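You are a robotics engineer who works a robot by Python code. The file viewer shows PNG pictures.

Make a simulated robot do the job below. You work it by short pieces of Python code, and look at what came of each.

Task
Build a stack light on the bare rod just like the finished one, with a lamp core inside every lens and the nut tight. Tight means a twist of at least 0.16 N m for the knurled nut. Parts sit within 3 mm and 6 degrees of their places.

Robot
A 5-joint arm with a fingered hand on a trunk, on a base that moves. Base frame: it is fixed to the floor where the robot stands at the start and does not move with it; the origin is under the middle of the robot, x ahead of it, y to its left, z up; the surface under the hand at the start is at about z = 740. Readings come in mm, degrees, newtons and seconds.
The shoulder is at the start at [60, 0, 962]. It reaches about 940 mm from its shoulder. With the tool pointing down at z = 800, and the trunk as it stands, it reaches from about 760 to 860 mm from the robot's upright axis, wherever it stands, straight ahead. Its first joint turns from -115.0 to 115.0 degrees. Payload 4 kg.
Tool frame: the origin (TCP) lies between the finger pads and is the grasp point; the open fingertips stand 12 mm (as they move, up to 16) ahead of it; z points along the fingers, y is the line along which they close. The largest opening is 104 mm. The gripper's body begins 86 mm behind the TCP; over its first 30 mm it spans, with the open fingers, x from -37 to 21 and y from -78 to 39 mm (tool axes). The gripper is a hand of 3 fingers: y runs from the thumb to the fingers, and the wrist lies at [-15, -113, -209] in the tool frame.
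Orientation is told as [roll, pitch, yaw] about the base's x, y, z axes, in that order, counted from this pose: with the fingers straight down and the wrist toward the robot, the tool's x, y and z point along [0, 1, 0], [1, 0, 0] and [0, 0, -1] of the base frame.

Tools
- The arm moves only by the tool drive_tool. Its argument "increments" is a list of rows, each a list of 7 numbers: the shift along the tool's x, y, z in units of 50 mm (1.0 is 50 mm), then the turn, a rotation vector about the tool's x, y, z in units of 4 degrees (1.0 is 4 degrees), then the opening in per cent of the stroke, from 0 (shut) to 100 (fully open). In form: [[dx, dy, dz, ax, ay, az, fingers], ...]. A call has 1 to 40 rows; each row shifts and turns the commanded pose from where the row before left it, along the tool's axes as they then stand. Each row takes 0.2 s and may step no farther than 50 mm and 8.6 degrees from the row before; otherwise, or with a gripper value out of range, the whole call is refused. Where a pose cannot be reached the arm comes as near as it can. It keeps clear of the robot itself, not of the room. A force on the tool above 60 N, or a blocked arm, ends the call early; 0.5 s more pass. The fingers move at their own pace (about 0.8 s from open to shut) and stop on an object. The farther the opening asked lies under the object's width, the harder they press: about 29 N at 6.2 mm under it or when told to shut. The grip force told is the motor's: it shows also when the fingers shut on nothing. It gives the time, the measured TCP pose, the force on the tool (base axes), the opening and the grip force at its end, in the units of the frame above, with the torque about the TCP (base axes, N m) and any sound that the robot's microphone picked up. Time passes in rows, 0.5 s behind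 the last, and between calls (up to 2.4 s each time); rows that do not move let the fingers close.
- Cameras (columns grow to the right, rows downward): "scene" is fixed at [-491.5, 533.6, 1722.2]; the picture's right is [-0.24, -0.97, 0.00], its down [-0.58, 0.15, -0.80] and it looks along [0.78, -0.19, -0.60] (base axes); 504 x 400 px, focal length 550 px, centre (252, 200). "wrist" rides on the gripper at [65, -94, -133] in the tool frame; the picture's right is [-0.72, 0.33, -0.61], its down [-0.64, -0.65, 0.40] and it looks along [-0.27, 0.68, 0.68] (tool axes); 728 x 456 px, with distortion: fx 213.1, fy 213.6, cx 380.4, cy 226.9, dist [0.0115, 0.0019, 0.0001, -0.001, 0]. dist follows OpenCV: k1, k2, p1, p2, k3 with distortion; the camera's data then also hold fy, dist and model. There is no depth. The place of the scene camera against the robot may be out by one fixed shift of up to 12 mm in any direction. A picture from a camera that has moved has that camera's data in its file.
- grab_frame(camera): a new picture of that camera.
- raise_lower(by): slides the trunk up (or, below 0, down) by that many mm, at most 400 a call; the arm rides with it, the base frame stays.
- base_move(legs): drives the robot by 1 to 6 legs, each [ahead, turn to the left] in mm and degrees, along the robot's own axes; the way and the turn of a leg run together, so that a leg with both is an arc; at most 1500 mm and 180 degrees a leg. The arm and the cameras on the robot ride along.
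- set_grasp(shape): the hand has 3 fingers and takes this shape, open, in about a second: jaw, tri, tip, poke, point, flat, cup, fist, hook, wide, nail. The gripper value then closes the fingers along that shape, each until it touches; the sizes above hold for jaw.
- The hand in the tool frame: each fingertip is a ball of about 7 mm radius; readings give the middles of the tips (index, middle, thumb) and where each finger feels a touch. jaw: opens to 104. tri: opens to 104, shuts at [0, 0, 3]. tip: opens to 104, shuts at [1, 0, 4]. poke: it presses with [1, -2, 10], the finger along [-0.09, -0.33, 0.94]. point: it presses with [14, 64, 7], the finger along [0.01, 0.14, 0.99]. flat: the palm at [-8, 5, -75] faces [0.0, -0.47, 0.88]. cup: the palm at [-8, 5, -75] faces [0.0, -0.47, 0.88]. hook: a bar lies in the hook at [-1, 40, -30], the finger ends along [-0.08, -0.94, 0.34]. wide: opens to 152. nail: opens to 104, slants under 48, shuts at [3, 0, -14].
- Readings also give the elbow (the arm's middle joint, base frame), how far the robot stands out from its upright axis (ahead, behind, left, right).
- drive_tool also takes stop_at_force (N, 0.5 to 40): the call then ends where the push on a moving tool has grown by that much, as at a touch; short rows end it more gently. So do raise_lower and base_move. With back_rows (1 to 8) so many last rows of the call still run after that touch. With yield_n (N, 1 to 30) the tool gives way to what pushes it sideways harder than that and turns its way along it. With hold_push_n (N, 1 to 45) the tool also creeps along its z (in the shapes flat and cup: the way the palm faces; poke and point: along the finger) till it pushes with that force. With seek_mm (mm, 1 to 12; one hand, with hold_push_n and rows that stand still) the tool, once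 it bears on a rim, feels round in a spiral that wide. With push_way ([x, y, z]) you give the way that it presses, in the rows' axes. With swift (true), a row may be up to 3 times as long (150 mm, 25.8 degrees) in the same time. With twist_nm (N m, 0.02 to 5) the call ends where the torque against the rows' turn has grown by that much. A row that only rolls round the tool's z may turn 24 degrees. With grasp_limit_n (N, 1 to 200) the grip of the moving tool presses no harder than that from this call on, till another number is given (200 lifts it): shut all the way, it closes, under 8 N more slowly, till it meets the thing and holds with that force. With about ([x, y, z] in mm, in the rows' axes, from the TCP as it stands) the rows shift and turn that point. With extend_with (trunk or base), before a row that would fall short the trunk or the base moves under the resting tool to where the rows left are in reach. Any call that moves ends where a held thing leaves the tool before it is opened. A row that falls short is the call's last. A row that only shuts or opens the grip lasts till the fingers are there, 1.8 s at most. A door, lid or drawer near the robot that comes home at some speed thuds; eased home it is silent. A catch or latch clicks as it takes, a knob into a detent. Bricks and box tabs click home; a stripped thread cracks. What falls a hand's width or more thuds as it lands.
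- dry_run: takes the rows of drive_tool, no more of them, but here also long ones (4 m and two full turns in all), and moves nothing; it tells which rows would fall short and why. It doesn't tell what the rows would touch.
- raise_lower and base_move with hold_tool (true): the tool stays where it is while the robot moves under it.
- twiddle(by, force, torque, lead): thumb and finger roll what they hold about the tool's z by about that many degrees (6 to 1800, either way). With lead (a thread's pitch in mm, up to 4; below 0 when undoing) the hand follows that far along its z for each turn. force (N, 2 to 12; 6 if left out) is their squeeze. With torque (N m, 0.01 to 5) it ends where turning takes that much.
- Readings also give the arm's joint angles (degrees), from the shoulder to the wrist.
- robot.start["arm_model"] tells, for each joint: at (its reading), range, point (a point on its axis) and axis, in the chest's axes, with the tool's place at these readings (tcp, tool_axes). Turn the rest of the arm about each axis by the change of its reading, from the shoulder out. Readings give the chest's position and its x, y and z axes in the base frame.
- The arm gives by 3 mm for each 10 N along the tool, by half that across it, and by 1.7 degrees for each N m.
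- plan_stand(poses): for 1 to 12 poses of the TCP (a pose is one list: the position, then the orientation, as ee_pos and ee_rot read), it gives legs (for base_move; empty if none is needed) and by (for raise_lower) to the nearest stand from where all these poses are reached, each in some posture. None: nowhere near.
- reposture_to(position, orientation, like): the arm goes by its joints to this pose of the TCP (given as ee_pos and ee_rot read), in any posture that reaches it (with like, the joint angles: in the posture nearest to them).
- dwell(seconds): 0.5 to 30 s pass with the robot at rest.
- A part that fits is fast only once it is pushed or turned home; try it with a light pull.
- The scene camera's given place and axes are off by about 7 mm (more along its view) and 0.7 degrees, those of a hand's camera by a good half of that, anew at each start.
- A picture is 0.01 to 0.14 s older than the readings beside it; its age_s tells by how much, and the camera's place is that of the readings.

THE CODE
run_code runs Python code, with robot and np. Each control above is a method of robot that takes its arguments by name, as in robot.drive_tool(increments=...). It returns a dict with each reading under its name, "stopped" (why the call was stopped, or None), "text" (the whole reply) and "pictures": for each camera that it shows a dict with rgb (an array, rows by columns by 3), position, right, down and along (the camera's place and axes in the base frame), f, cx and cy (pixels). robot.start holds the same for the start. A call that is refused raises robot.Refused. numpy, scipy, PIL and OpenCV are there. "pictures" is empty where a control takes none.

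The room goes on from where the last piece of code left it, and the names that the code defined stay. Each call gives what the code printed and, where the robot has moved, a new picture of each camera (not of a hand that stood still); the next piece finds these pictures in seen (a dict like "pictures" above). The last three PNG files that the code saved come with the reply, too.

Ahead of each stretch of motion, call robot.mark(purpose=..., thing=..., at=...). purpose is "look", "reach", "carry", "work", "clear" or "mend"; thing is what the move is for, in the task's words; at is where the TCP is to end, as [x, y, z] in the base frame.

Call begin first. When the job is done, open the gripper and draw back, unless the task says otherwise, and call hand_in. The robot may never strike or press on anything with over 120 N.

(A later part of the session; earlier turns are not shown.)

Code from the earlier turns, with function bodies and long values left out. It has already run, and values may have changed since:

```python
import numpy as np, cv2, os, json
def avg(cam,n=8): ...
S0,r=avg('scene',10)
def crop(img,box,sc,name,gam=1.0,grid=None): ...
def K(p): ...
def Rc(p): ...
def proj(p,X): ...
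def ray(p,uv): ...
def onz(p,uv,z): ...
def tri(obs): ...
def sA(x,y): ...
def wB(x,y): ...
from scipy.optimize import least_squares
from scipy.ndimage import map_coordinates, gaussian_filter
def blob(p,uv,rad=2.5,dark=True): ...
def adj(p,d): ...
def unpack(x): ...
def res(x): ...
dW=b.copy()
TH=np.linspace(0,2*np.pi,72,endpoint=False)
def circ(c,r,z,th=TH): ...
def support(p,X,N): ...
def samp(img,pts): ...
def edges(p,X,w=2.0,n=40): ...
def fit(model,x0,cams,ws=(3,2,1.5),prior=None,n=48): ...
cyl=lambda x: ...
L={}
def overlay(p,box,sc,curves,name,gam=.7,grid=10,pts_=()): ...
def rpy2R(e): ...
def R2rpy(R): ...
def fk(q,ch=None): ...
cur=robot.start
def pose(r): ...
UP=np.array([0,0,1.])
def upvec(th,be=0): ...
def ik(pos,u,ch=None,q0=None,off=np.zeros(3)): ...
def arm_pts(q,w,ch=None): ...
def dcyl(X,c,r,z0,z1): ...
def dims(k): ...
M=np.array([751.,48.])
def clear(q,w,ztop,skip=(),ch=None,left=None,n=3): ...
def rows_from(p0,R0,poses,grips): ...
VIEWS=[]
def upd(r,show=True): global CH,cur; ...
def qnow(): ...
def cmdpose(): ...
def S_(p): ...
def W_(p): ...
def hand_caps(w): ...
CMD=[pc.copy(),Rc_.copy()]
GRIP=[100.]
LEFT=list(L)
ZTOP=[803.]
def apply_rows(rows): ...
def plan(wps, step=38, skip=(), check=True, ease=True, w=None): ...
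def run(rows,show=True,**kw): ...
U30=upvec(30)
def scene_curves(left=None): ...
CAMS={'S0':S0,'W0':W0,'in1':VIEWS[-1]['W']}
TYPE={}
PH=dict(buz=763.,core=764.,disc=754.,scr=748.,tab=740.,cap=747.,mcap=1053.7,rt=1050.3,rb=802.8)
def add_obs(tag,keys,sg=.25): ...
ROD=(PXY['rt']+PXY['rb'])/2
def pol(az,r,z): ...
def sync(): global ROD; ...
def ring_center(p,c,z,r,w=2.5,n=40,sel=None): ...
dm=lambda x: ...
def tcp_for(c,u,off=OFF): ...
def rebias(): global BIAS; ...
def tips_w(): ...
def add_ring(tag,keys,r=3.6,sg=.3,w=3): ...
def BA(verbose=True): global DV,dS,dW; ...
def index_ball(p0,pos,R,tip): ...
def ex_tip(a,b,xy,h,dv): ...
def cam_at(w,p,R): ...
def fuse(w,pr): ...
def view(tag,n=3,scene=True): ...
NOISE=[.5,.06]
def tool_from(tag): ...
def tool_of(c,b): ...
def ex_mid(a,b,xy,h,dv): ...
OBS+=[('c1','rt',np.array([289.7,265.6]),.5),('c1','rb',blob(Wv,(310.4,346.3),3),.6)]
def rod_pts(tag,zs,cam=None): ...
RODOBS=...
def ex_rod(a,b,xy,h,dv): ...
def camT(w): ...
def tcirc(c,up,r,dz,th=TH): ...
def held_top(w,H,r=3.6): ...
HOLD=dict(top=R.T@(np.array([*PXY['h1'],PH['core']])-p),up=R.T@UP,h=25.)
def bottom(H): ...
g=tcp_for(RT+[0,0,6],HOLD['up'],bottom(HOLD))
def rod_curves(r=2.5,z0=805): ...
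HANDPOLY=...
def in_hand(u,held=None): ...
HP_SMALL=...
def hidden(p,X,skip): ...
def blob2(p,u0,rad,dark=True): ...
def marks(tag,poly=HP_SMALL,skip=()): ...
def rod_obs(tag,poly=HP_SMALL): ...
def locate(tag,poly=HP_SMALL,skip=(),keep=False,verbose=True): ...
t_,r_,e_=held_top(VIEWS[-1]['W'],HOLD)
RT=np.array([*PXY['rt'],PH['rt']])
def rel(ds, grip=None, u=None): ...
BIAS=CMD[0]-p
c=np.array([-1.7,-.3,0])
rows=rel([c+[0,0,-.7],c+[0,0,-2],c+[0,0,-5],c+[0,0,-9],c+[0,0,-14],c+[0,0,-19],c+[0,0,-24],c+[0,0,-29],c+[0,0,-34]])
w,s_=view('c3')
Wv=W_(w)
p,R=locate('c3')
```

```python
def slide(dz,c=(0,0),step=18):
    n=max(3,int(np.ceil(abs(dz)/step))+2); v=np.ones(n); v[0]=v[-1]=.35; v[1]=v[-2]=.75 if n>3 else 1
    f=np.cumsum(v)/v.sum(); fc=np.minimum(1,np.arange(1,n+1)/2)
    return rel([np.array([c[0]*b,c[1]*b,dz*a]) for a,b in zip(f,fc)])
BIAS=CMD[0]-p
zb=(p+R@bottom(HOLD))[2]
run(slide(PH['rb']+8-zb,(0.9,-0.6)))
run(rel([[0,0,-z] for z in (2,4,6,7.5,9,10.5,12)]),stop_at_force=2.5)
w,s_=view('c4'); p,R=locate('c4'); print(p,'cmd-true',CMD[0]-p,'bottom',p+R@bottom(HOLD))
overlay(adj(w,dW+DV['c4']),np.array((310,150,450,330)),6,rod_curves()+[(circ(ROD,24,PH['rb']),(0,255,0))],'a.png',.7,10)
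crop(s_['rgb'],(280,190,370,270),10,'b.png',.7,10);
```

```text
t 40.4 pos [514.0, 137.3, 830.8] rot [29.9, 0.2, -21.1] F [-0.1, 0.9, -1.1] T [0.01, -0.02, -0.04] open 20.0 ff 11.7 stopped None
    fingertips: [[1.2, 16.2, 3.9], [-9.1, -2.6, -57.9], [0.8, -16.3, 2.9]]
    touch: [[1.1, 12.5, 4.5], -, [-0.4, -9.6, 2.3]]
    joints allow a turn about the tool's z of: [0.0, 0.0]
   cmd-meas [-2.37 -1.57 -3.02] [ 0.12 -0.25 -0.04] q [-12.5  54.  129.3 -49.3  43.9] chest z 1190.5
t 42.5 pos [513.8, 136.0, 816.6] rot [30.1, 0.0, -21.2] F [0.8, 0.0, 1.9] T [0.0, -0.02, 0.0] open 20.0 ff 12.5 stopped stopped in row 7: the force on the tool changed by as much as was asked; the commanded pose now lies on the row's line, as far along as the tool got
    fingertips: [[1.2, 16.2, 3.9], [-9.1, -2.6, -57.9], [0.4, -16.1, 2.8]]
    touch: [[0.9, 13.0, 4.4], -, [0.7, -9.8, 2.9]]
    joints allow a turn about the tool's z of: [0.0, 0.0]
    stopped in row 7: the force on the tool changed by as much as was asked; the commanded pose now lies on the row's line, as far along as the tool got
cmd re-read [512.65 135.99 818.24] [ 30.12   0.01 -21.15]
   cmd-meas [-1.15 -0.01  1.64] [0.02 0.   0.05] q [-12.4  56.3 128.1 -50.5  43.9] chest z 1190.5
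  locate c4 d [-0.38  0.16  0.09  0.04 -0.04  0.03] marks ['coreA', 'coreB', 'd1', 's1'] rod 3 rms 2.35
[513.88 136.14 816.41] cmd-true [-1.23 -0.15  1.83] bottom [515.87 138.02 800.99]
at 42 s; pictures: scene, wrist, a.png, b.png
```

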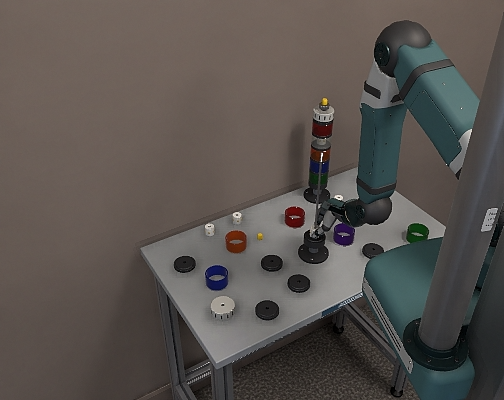

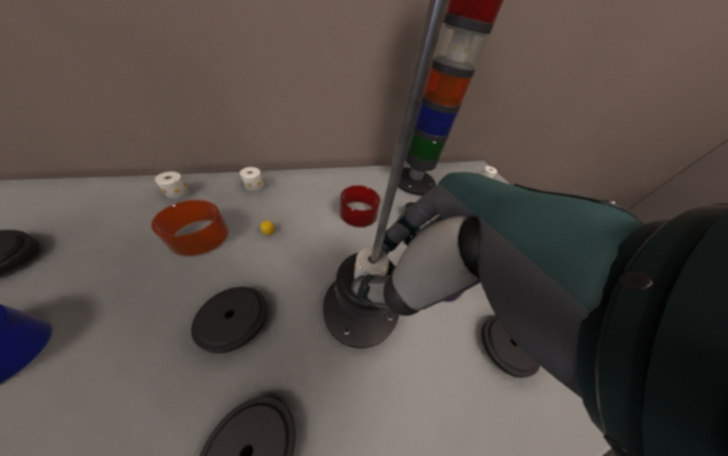

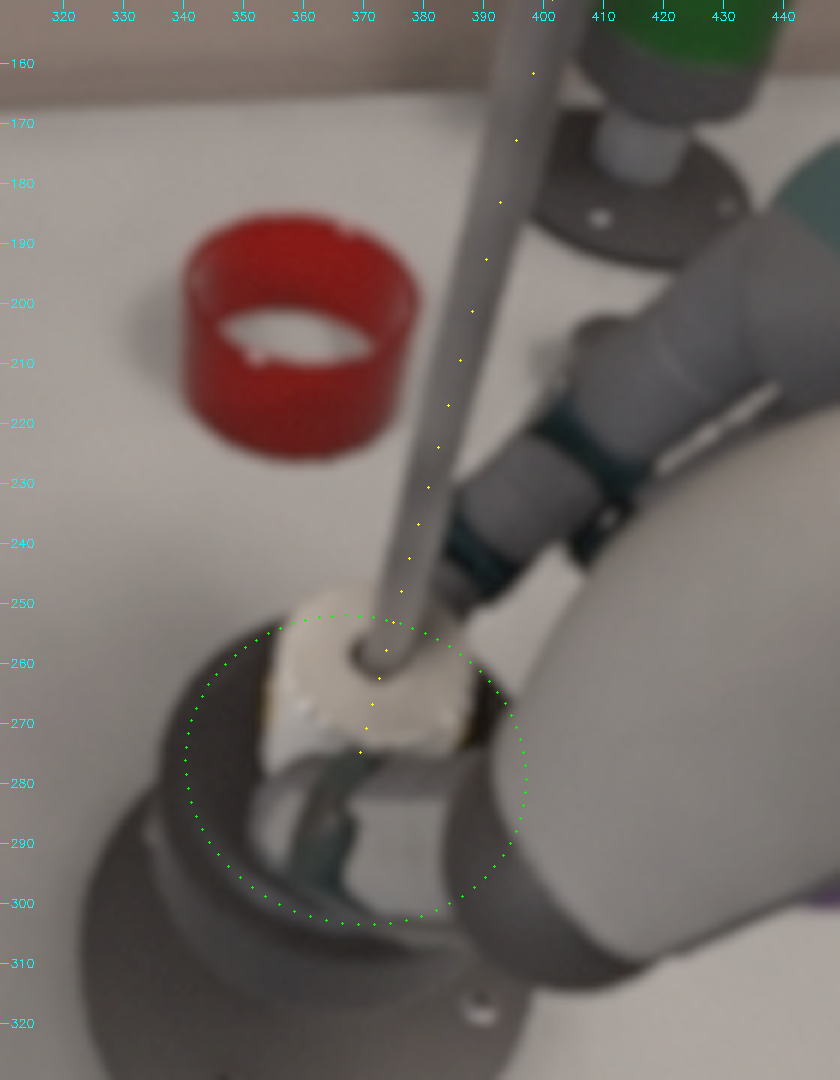

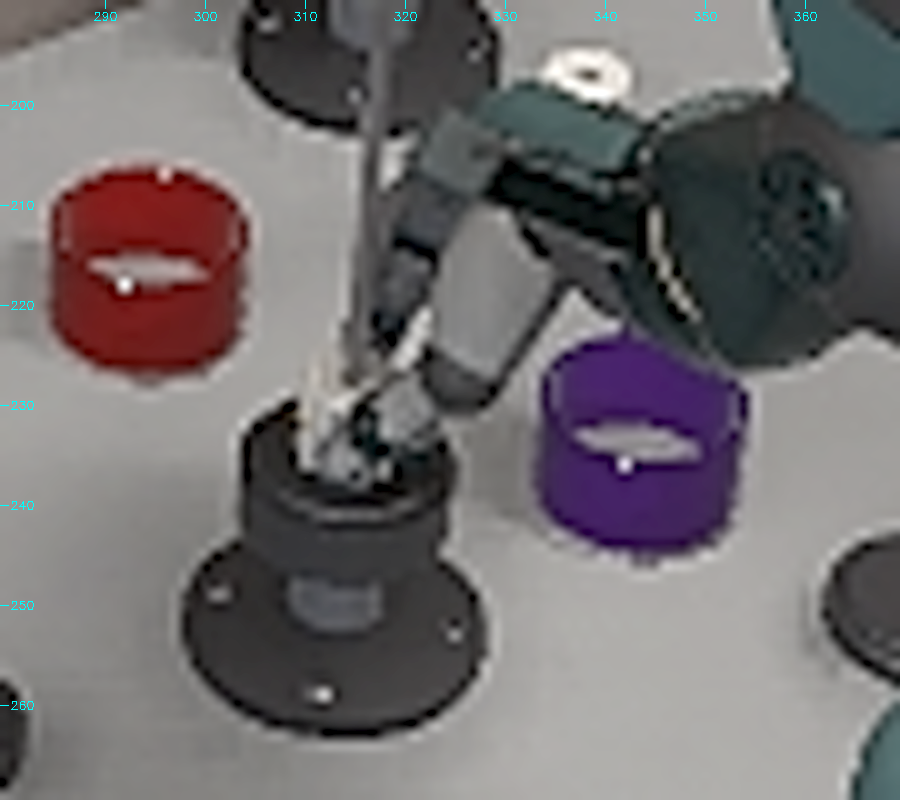

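```python
def refit_lens(k,cams,c0=None):
    c0=L[k] if c0 is None else c0
    x,e=fit(lambda x:np.r_[circ(x[:2],27.4,740),circ(x[:2],27.4,771.7)],c0,cams,(2.5,1.5,1.2)); return x,e
def camW(tag): return adj(CAMS[tag],dW+DV.get(tag,np.zeros(6)))
for k,tags in [('green',['W0','in1','c1','c2','c3']),('blue',['in1','c2','c3']),('orange',['W0','in1','c1','c2','c3']),('red',['W0','c1','c4']),('clear',['W0']),('purple',['W0','c1','c2'])]:
    x,e=refit_lens(k,[camW(t) for t in tags]+[S_(S0)]); print(k,x,x-L[k],e); L[k]=x
ZTOP[0]=802
def release(open_to,back=55):
    # open, then draw back along the fingers
    return [[0,0,0,0,0,0,open_to]]
robot.mark(purpose='clear',thing='lamp core',at=[*map(float,p-R[:,2]*55)])
run(release(42),show=False); print(cur['opening'],cur['force'])
BIAS=np.array([-1.,-.3,0.5])
g=tcp_for([*L['green'],790],U30)
p,R=pose(cur)
robot.mark(purpose='reach',thing='green lens',at=[*map(float,tcp_for([*L['green'],759],U30))])
rows=plan([(p-R[:,2]*35+[0,0,-4],U30,42),(p-R[:,2]*60+[-10,-45,-10],U30,50),(g+[-2,60,45],U30,72),(g,U30,72)])
t=robot.dry_run(increments=rows)['text'].split('\n')[0]; print(t)
if t.startswith('every'):
    run(rows); w,s_=view('p2'); p,R=locate('p2'); print(p,CMD[0]-p)
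    overlay(camW('p2'),np.array((290,200,450,350)),7,scene_curves(),'a.png',.7,10)
```

```text
green [ 503.58 -150.97] [-0.06 -0.31] 0.1974048432950326
blue [471.42 401.74] [ 2.05 -1.38] 0.1850084346571066
orange [590.57 327.9 ] [ 0.71 -0.86] 0.08095144996747194
red [653.8  146.84] [ 0.16 -0.81] 0.1821629440080983
clear [666.68 -92.91] [-0.27 -0.18] 0.17621560487032184
purple [550.81  40.53] [-0.02 -0.42] 0.17935504660576385
43.3 [-0.6, -0.4, 0.2]
rows 11 ikerr 0.00 clear [(16, 'green', 'f1', 10), (16, 'stack', 'f1', 0), (18, 'rod', 'f1', 0), (69, 'purple', 'f1', 0)]
every row is in reach
t 46.4 pos [502.0, -152.8, 791.9] rot [30.1, -0.2, -57.0] F [-1.1, 0.0, -0.1] T [0.01, -0.01, 0.0] open 75.8 ff 0.0 stopped None
    fingertips: [[-0.6, 43.9, 4.0], [-8.3, -4.4, -47.0], [1.3, -45.7, 3.7]]
    joints allow a turn about the tool's z of: [0.0, 0.0]
   cmd-meas [-1.34  0.75  1.12] [0.11 0.19 0.14] q [ 23.4  61.1 126.6 -54.2  43.8] chest z 1190.5
  landmark off: coreD [ -7.56 -18.9 ]
  landmark off: coreE [-0.09 -9.59]
  locate p2 d [0. 0. 0. 0. 0. 0.] marks [] rod 0 rms 0.00
[ 501.24 -152.32  791.62] [-0.58  0.27  1.4 ]
at 46 s; pictures: scene, wrist, a.png
```

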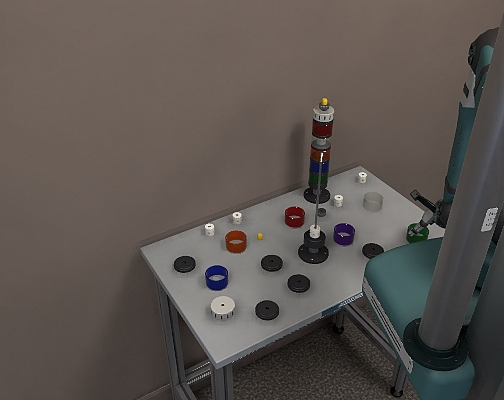

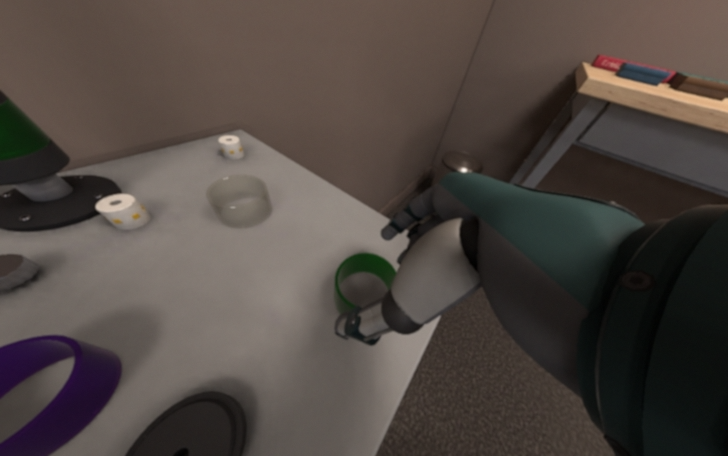

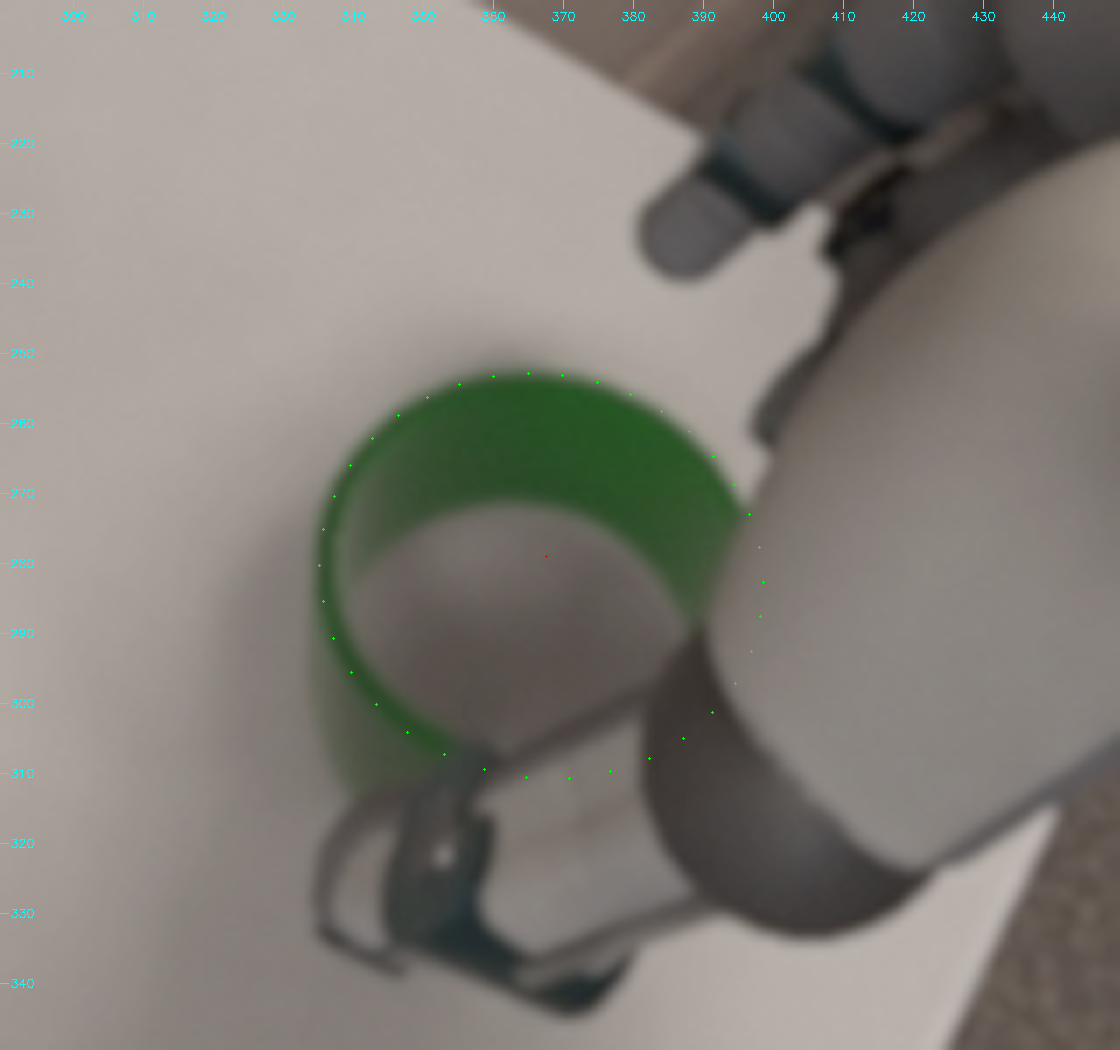

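```python
def arc_edges(p,X,w,mask=None,sign=0):
    # edge points along a projected closed curve; mask(u) picks the usable ones
    img=p['f32'].astype(np.float32); q=proj(p,X); d=np.roll(q,-1,0)-np.roll(q,1,0); d/=np.linalg.norm(d,axis=1)[:,None]
    N=np.c_[d[:,1],-d[:,0]]; N*=np.sign(((q-q.mean(0))*N).sum(1))[:,None]
    t=np.arange(-w-.5,w+.51,.125); pr=samp(img,q[:,None]+N[:,None]*t[None,:,None])
    df=pr[:,8:]-pr[:,:-8]; g=np.linalg.norm(df,axis=2); tt=t[4:-4]
    if sign: g=g*(np.sign(df.sum(2))==sign)
    j=g.argmax(1); ok=(j>0)&(j<len(tt)-1)&(g.max(1)>3)
    e=q+N*tt[j][:,None]
    if mask is not None: ok&=mask(e)
    return np.where(ok)[0],e[ok],N[ok]
def fit_arcs(p,curves,x0,prior=None,ws=(2.5,1.6,1.2)):
    # curves(x) -> list of (points, index mask, sign)
    x=np.array(x0,float)
    for w in ws:
        E=[]
        for X,m,sg in curves(x):
            i,e,N=arc_edges(p,X,w,None,sg); k=m(i,e); E.append((i[k],e[k],N[k]))
        def r(x):
            out=[((proj(p,X[i])-e)*N).sum(1)/.3 for (X,_,_),(i,e,N) in zip(curves(x),E) if len(i)]
            if prior: out.append(prior(x))
            return np.concatenate(out)
        o=least_squares(r,x,loss='soft_l1',f_scale=1); x=o.x
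    return x,np.median(np.abs(o.fun))*.3,[len(e[0]) for e in E]
THUMB=np.array([(325,330),(335,308),(356,301),(386,290),(393,272),(405,250),(430,225),(480,200),(520,300),(420,360),(330,350)],np.int32)
def free(poly): return lambda e: np.array([cv2.pointPolygonTest(poly.reshape(-1,1,2),(float(u[0]),float(u[1])),True)<-1.5 for u in e],bool)
def lens_on_table(tag,k):
    p=camW(tag); fr=free(THUMB)
    def cv_(x):
        far=lambda X: np.linalg.norm(X-p['position'],axis=1)
        T=circ(x[:2],x[2],x[4]); B=circ(x[:2],x[3],740.3)
        mT=far(T)>np.percentile(far(T),35); mB=far(B)>np.percentile(far(B),70)
        return [(T,lambda i,e:mT[i]&fr(e),0),(B,lambda i,e:mB[i]&fr(e),0)]
    return fit_arcs(p,cv_,[*L[k],27.4,25,771.7],lambda x:np.array([(x[2]-27.4)/.1,(x[3]-25)/1,(x[4]-771.7)/.4]))
x,e,n=lens_on_table('p2','green'); print(x,e,n,x[:2]-L['green'])
BIAS=CMD[0]-p+[0,0,-1.2]
g=tcp_for([*x[:2],759],U30,np.array([.4,0,3.5]))
rows=plan([(g,U30,None)],step=12,skip=('green',))+[[0,0,0,0,0,0,0]]
run(rows,grasp_limit_n=12)
w,s_=view('g2'); p,R=locate('g2'); print(p,CMD[0]-p)
overlay(camW('g2'),np.array((310,200,440,330)),8,scene_curves()+[(circ(x[:2],x[3],740.3),(0,255,255))],'a.png',.7,10);
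```

```text
[ 504.41 -150.79   27.51   25.71  771.63] 0.07571187570645307 [34, 22] [0.83 0.18]
rows 5 ikerr 0.00 clear [(65, 'd3', 'th', 4), (133, 'clear', 'f1', 2), (135, 'purple', 'th', 2)]
t 49.1 pos [502.3, -151.7, 761.6] rot [30.2, -0.1, -56.8] F [-0.6, -0.5, 0.9] T [0.01, 0.0, -0.01] open 48.4 ff 11.7 stopped None
    fingertips: [[0.0, 29.0, 3.9], [-8.7, -4.7, -48.7], [0.5, -35.1, 3.2]]
    touch: [[0.1, 24.4, 4.1], -, [-0.8, -29.6, 2.6]]
    joints allow a turn about the tool's z of: [0.0, 0.0]
   cmd-meas [-0.23  0.04  0.43] [-0.03  0.22 -0.03] q [ 23.3  66.5 122.6 -55.5  43.8] chest z 1190.5
  landmark off: coreD [-15.61 -14.37]
  landmark off: coreE [ 8.71 -8.19]
  locate g2 d [0. 0. 0. 0. 0. 0.] marks [] rod 0 rms 0.00
[ 502.35 -151.69  761.62] [-0.28  0.02  0.41]
at 49 s; pictures: scene, wrist, a.png
```

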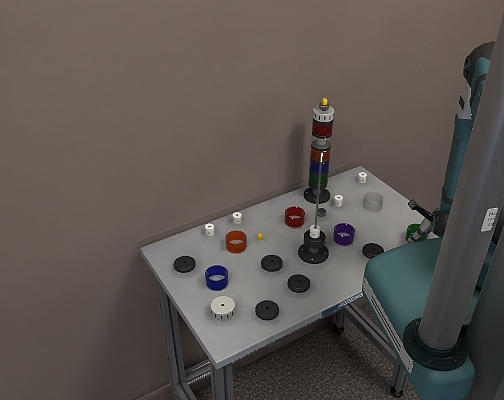

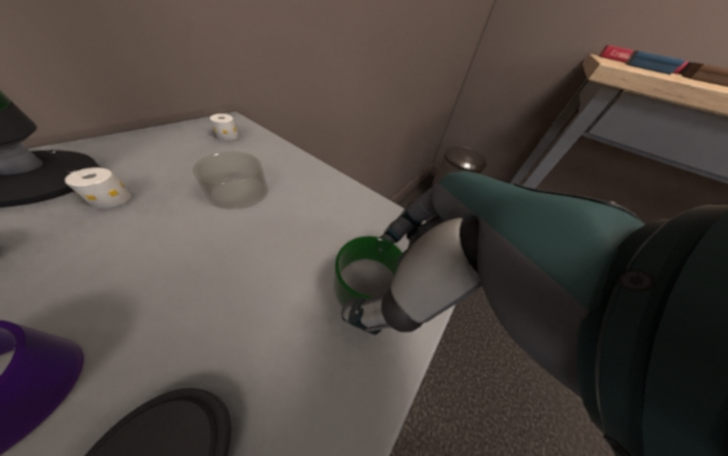

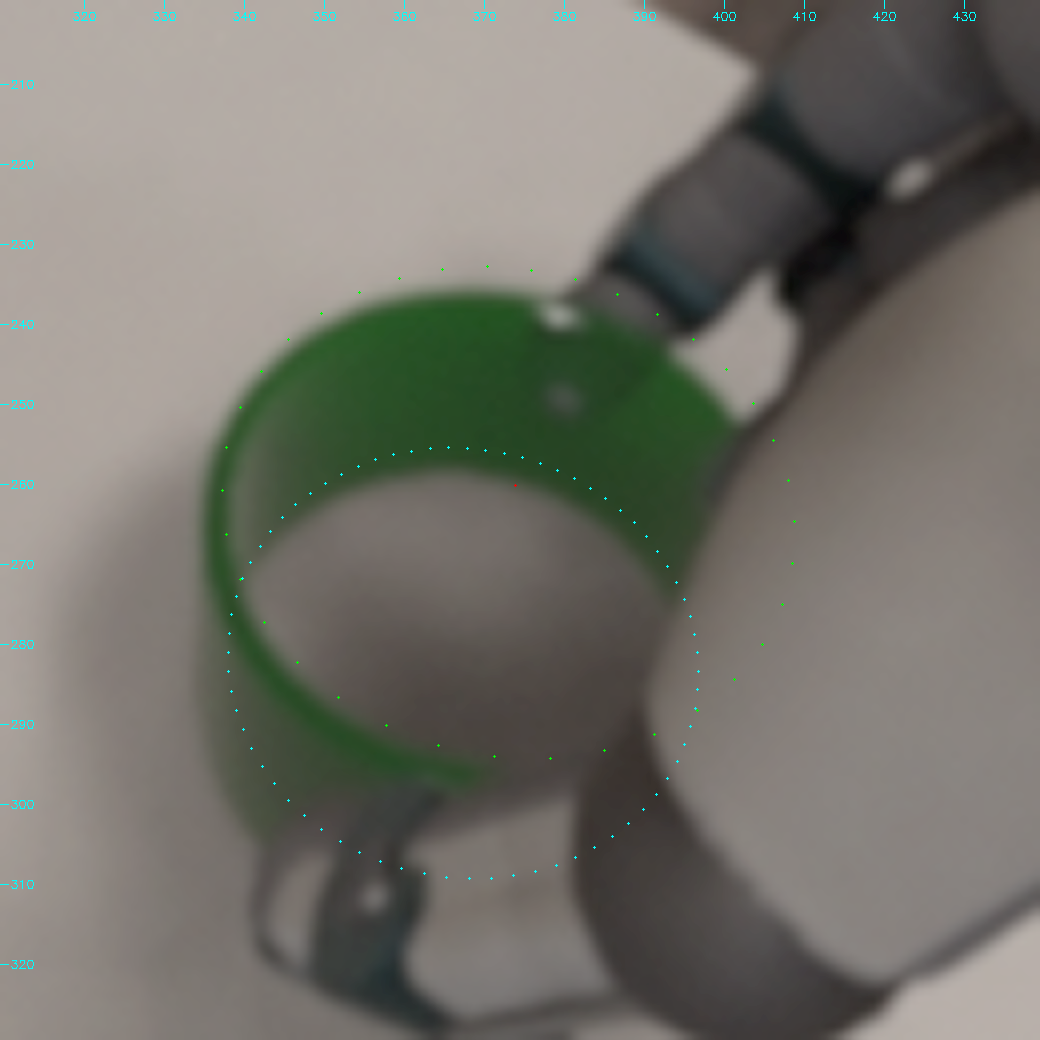

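```python
def frame(up):
    e1=np.cross([0,1,0],up); e1/=np.linalg.norm(e1); return e1,np.cross(up,e1)
THUMB2=np.array([(330,330),(340,302),(360,294),(386,286),(390,272),(402,248),(392,245),(372,240),(378,225),(430,190),(480,200),(520,300),(420,360),(330,350)],np.int32)
def held_lens(w,H,tilt_sd=2.,extra=None):
    c=camT(w); up0=H['up']; e1,e2=frame(up0); fr=free(THUMB2); mid0=H['top']-up0*13
    def get(x):
        up=up0+e1*np.radians(x[3])+e2*np.radians(x[4]); up/=np.linalg.norm(up)
        return mid0+e1*x[0]+e2*x[1]+up0*x[2]+up*13,up
    def cv_(x):
        t,up=get(x); far=lambda X: np.linalg.norm(X-c['position'],axis=1)
        T=tcirc(t,up,27.5,0); B=tcirc(t,up,25.7,-H['h'])
        mT=far(T)>np.percentile(far(T),35); mB=far(B)>np.percentile(far(B),65)
        return [(T,lambda i,e:mT[i]&fr(e),0),(B,lambda i,e:mB[i]&fr(e),0)]
    x,e,n=fit_arcs(c,cv_,np.zeros(5),lambda x:np.array([x[0]/2,x[1]/2,x[2]/.3,x[3]/tilt_sd,x[4]/(tilt_sd/2)]))
    t,up=get(x); print('  held lens',x,'e %.2f'%e,n); return dict(H,top=t,up=up)
def show_held(w,H,name,r=27.5,rb=25.7,box=(320,215,420,330),sc=8,more=()):
    return overlay(camT(w),np.array(box),sc,[(tcirc(H['top'],H['up'],r,0),(0,255,0)),(tcirc(H['top'],H['up'],rb,-H['h']),(0,255,255))]+list(more),name,.7,10)
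HOLD=dict(top=R.T@(np.array([*x[:2],771.7])-p)+[0,-2.7,0],up=R.T@UP,h=31.4)
HOLD=held_lens(w,HOLD,.3); print(HOLD)
LEFT.remove('green')
SEAT=798.
def carry_down(p,H,via,zb,skip=(),wd=55):
    top=tcp_for([*ROD,RT[2]+14],H['up'],bottom(H)); lo=tcp_for([*ROD,zb],H['up'],bottom(H))
    wps=[(p+[0,0,30],H['up'],None)]+[(v,None,None) for v in via(top)]+[(top,None,None),(top-[0,0,35],None,None),(lo,None,None)]
    return plan(wps,skip=skip,w=wd)
robot.mark(purpose='carry',thing='green lens',at=[*map(float,tcp_for([*ROD,SEAT],HOLD['up'],bottom(HOLD)))])
BIAS=np.array([-1.7,-.8,-1.])
top=tcp_for([*ROD,RT[2]+14],HOLD['up'],bottom(HOLD)); lo=tcp_for([*ROD,SEAT+12],HOLD['up'],bottom(HOLD))
rows=plan([(p+[2,4,40],HOLD['up'],None),(pol(-6,474,960),None,None),(top+[2,-62,8],None,None),(top,None,None)],w=55)
sv=[CMD[0].copy(),CMD[1].copy()]; apply_rows(rows); rows2=slide(lo[2]-top[2],step=24); CMD[0],CMD[1]=sv
rows+=rows2
t=robot.dry_run(increments=rows)['text'].split('\n')[0]; print(len(rows),t)
if t.startswith('every'):
    run(rows); w,s_=view('l1'); p,R=locate('l1',HANDPOLY); print(p,CMD[0]-p)
    H2=held_lens(w,HOLD); print('bottom',p+R@bottom(H2),'axis',R@H2['up'],ROD)
    tw=lambda X:(X-p)@R
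    show_held(w,H2,'a.png',more=[(tw(circ(ROD,23.3,802)),(255,0,0)),(tw(circ(ROD,27.5,798)),(255,255,0))]); crop(s_['rgb'],(280,190,370,270),10,'b.png',.7,10)
```

```text
held lens [ 0.56 -0.99  0.04 -0.22  0.03] e 0.07 [22, 21]
{'top': array([ 6.56, -3.28, -7.89]), 'up': array([ 0.51,  0.  , -0.86]), 'h': 31.4}
rows 15 ikerr 0.00 clear [(34, 'rod', 'th', 14), (74, 'd3', 'th', 0), (131, 'clear', 'f1', 0), (139, 'purple', 'th', 0)]
28 every row is in reach
t 55.1 pos [516.3, 134.8, 831.7] rot [30.4, -0.4, -21.6] F [-0.6, -0.3, 0.3] T [-0.01, -0.02, 0.0] open 47.8 ff 12.1 stopped None
    fingertips: [[0.5, 28.6, 3.5], [-8.9, -3.1, -58.2], [0.5, -35.1, 3.2]]
    touch: [[0.1, 23.7, 3.9], -, [0.2, -29.7, 3.0]]
    joints allow a turn about the tool's z of: [0.0, 0.0]
   cmd-meas [-1.31 -0.42 -1.41] [0.09 0.19 0.1 ] q [-12.2  54.  129.5 -50.4  44.1] chest z 1190.5
  locate l1 d [ 0.07  0.2   0.3   0.02 -0.04 -0.03] marks ['coreA', 'coreB', 'd1', 'd3'] rod 0 rms 0.47
[515.93 134.29 831.35] [-0.93  0.1  -1.06]
  held lens [-0.46  0.03  0.04  0.38 -0.81] e 0.08 [23, 20]
bottom [514.05 137.49 810.09] axis [-0.02 -0.    1.  ] [514.22 137.94]
at 55 s; pictures: scene, wrist, a.png, b.png
```

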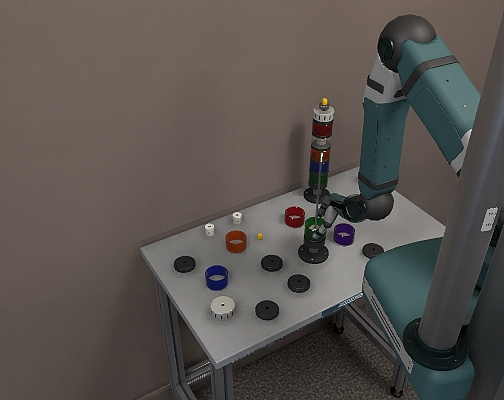

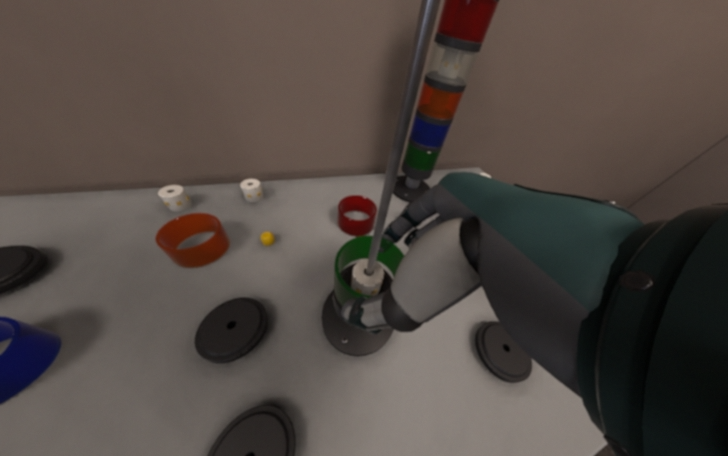

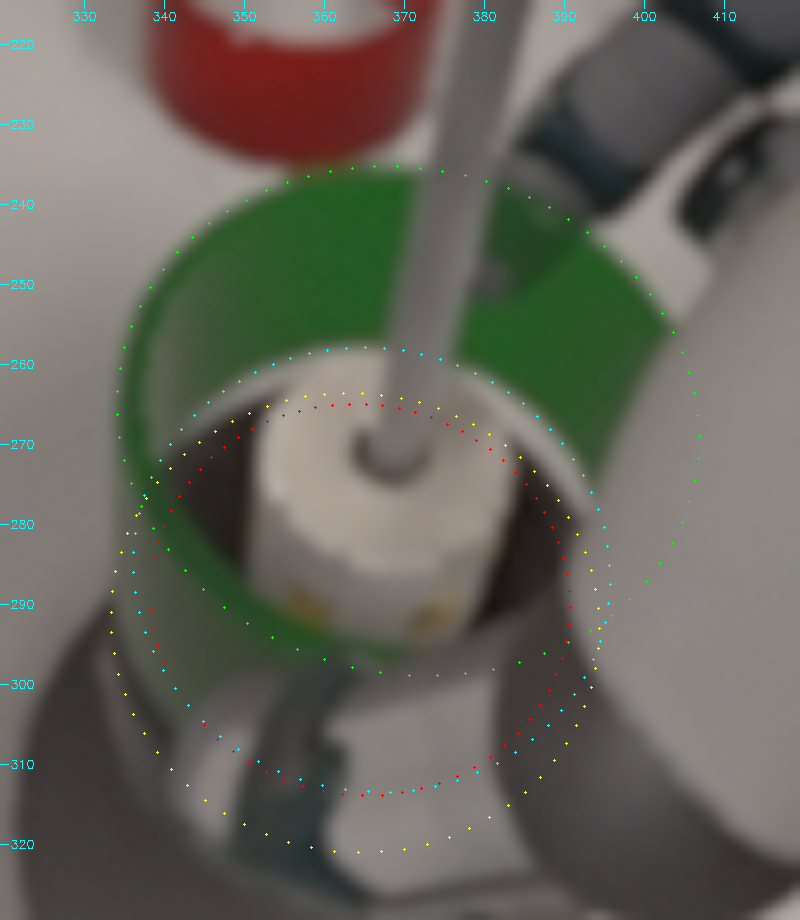

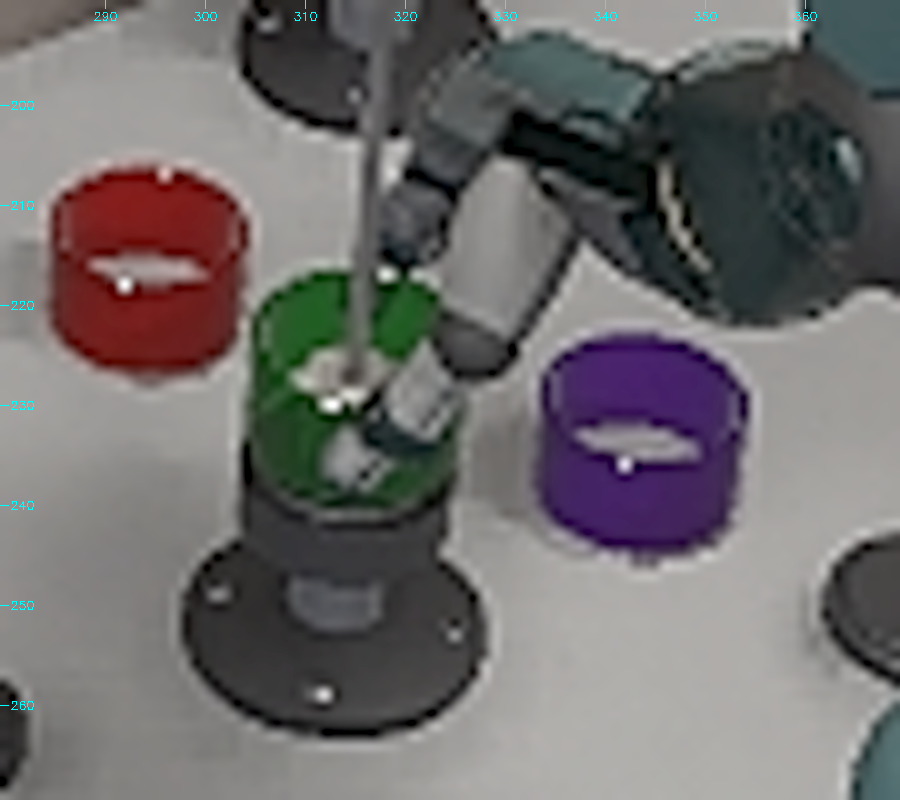

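```python
def run(rows,show=True,**kw):
    r=upd(robot.drive_tool(increments=rows,**kw),False)
    extra=[l for l in r['text'].split('\n') if not l.startswith(('t:','ee_pos','ee_rot','force:','torque:','opening','finger_force','shape','joint angles','elbow','trunk travel','robot x','stands out','chest','joints allow','fingertips','touch','stopped in'))]
    if r['stopped'] or 'short' in r['text']:
        CMD[0],CMD[1]=cmdpose(); GRIP[0]=rows[-1][6]
    else: apply_rows(rows)
    p,R=pose(cur)
    if show or extra or r['stopped']:
        print('t',r['t'],'pos',r['ee_pos'],r['ee_rot'],'F',r['force'],'T',r['torque'],'open',r['opening'],'ff',r['finger_force'],'touch',r.get('touch'),'| STOP:' if r['stopped'] else '',(r['stopped'] or '')[:70],extra or '','cmd-meas',CMD[0]-p)
    return r
def touch_down(dz,c=(0,0),over=3.5,force=3):
    zs=list(np.arange(4,max(dz-3,0),4.))+list(np.arange(max(dz-3,1.5),dz+over+.01,1.5))
    return run(rel([[c[0],c[1],-z] for z in zs]),stop_at_force=force)
HOLD=H2; BIAS=CMD[0]-p
b=p+R@bottom(HOLD)
touch_down(b[2]-SEAT,ROD-b[:2])
w,s_=view('l2'); p,R=locate('l2',HANDPOLY)
H2=held_lens(w,HOLD); print('bottom',p+R@bottom(H2),'axis',R@H2['up'],ROD)
tw=lambda X:(X-p)@R
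show_held(w,H2,'a.png',more=[(tw(circ(ROD,23.3,802)),(255,0,0)),(tw(circ(ROD,27.5,798)),(255,255,0))]); crop(s_['rgb'],(280,190,370,270),10,'b.png',.7,10);
```

```text
t 56.9 pos [515.3, 134.7, 821.7] [30.6, -0.4, -21.5] F [-0.5, -0.3, 2.1] T [0.05, 0.02, -0.03] open 47.5 ff 11.8 touch [[0.2, 24.9, 4.0], None, [0.2, -30.3, 2.8]] | STOP: stopped in row 6: the force on the tool changed by as much as was aske  cmd-meas [-0.52  0.19 -1.  ]
  landmark off: coreA [-1.68 -5.29]
  locate l2 d [-0.16 -0.13  0.13  0.   -0.02 -0.01] marks ['coreB', 'd1'] rod 1 rms 0.37
  held lens [-0.1   0.71  0.04 -3.12  0.67] e 0.06 [23, 9]
bottom [513.58 137.39 799.77] axis [0.01 0.04 1.  ] [514.22 137.94]
at 57 s; pictures: scene, wrist, a.png, b.png
```

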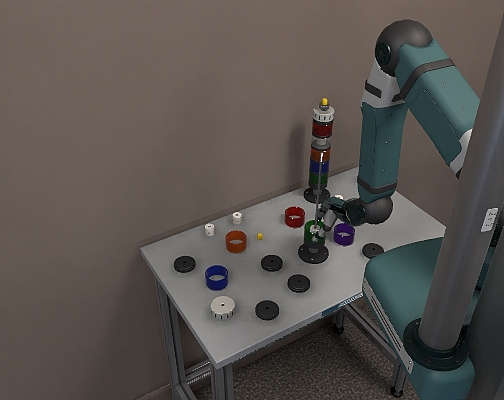

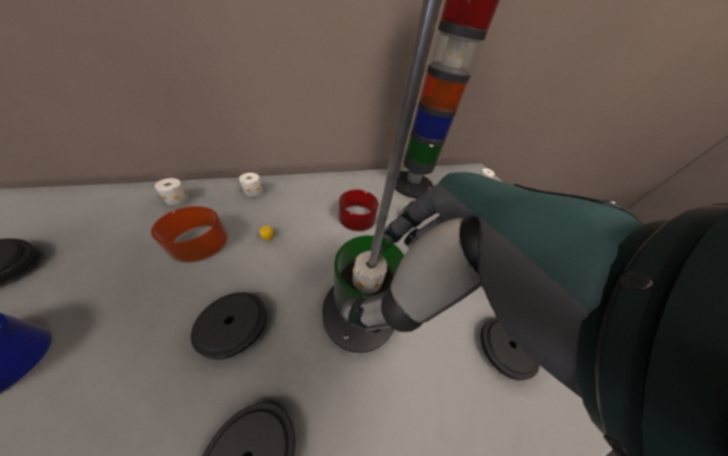

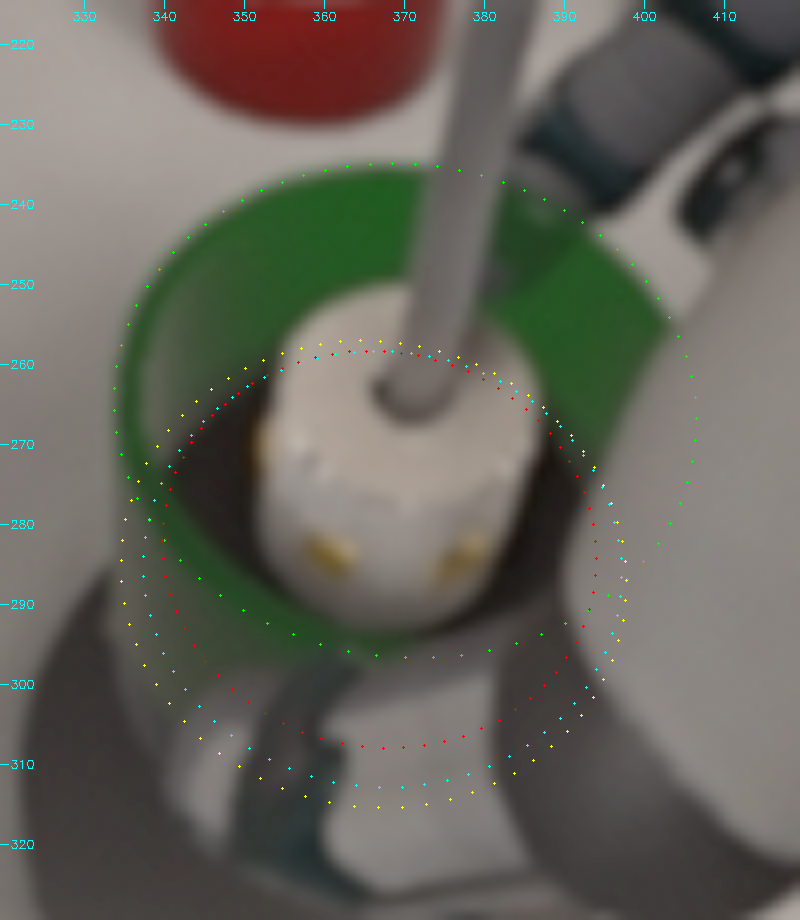

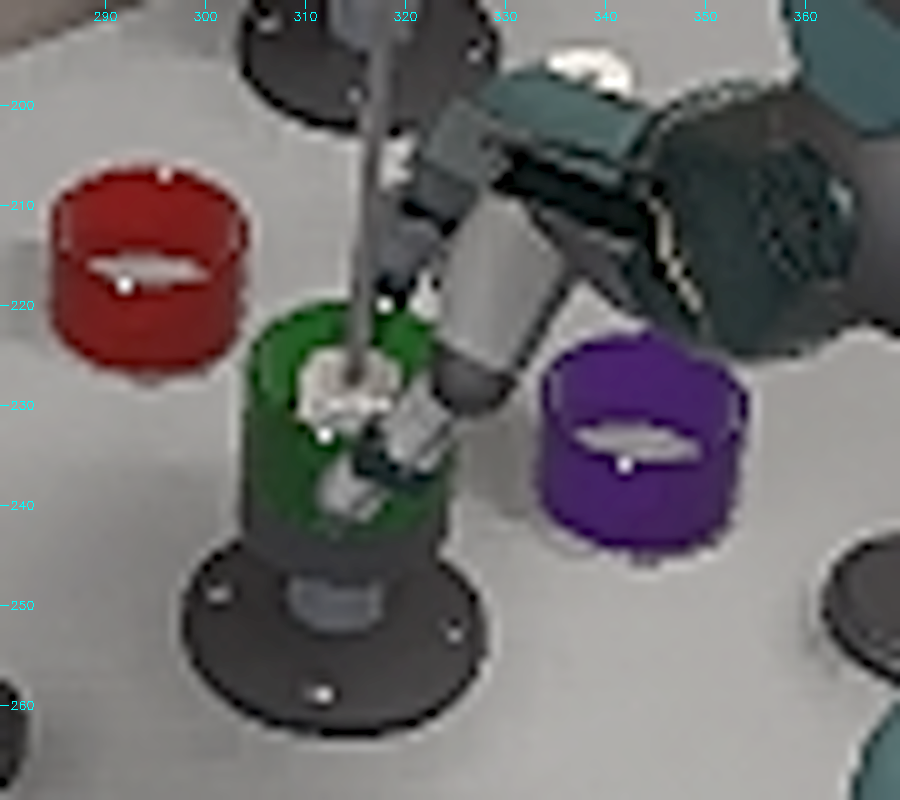

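```python
SEAT=800.; ZTOP[0]=832
robot.mark(purpose='clear',thing='green lens',at=[*map(float,p-R[:,2]*40)])
run(release(66),show=False); print(cur['opening'],cur['force'])
OFFD=np.array([.4,-1.2,3.5])
g=tcp_for([*L['d1'],772],U30,OFFD)
robot.mark(purpose='reach',thing='black disc',at=[*map(float,tcp_for([*L['d1'],748.5],U30,OFFD))])
BIAS=np.array([-1.,-.3,0.])
rows=plan([(p-R[:,2]*36,U30,66),(pol(12,410,862),U30,60),(pol(20,388,852),U30,60),(pol(29,425,830),U30,66),(g+[-6,2,20],U30,66),(g,U30,66)])
t=robot.dry_run(increments=rows)['text'].split('\n')[0]; print(t)
```

```text
t 58.0 pos [515.4, 134.5, 821.3] [30.5, -0.4, -21.4] F [0.2, 1.1, -0.3] T [-0.01, 0.0, 0.03] open 70.6 ff 0.1 touch None   ['mean force: [0.06, -0.09, 0.81]'] cmd-meas [-0.62  0.39 -0.6 ]
70.6 [0.2, 1.1, -0.3]
rows 11 ikerr 0.00 clear [(3, 'stack', 'th', 0), (15, 'd1', 'th', 10), (25, 'rod', 'f2', 0), (68, 'd2', 'th', 6)]
every row is in reach
at 58 s; pictures: scene, wrist
```

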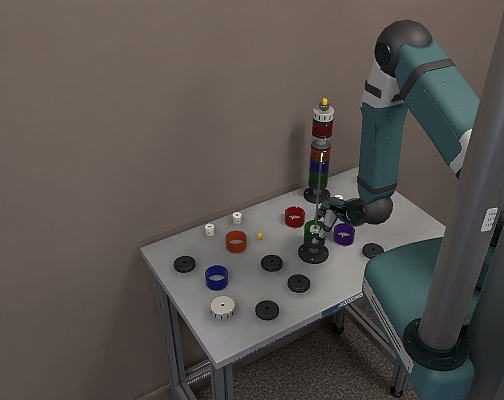

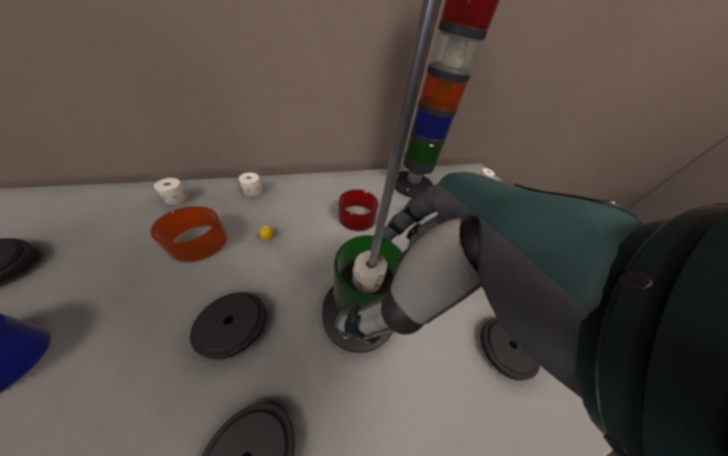

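```python
def placed_lens(tag,zs,mask=THUMB):
    c=camW(tag); fr=free(mask)
    def cv_(x):
        up=np.array([np.radians(x[3]),np.radians(x[4]),1]); T=circ(x[:2],27.5,x[2]); T[:,2]-=(T[:,:2]-x[:2])@up[:2]
        d=np.linalg.norm(T-c['position'],axis=1); mT=d>np.percentile(d,30)
        return [(T,lambda i,e:mT[i]&fr(e),0)]
    x,e,n=fit_arcs(c,cv_,[*ROD,zs,0,0],lambda x:np.r_[(x[:2]-ROD)/.4,x[3:]/1.]); print('  placed lens top',x,'e %.2f'%e,n); return x
w,s_=view('l3'); locate('l3',HANDPOLY); placed_lens('l3',831.4)
run(rows); w,s_=view('p3'); p,R=locate('p3',HANDPOLY,skip=('d1',)); print(p,CMD[0]-p)
overlay(camW('p3'),np.array((300,190,450,350)),7,scene_curves(),'a.png',.6,10)
overlay(S_(s_),np.array((250,190,370,290)),9,[(circ(ROD,27.5,831.4),(255,255,0)),(circ(ROD,27.5,800),(255,255,0))],'b.png',.7,10);
```

```text
landmark off: coreA [-6.93 -7.02]
  locate l3 d [-0.29 -0.35  0.19 -0.01 -0.04 -0.02] marks ['coreB', 'd1'] rod 1 rms 0.84
  placed lens top [514.04 138.79 830.71  -0.8    1.67] e 0.08 [35]
t 60.7 pos [497.8, 253.6, 771.9] [29.8, 0.1, -7.3] F [0.6, -0.3, 0.5] T [-0.03, -0.04, 0.02] open 69.1 ff 0.1 touch None    cmd-meas [-0.05 -1.26  2.93]
  landmark off: coreA [ 0.11 -7.49]
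  landmark off: coreB [ 1.18 -5.37]
  locate p3 d [ 0.31  0.29 -0.81  0.    0.    0.01] marks ['d2', 'd5', 's1'] rod 2 rms 0.30
[497.3  253.24 772.49] [ 0.45 -0.9   2.34]
at 61 s; pictures: scene, wrist, a.png, b.png
```

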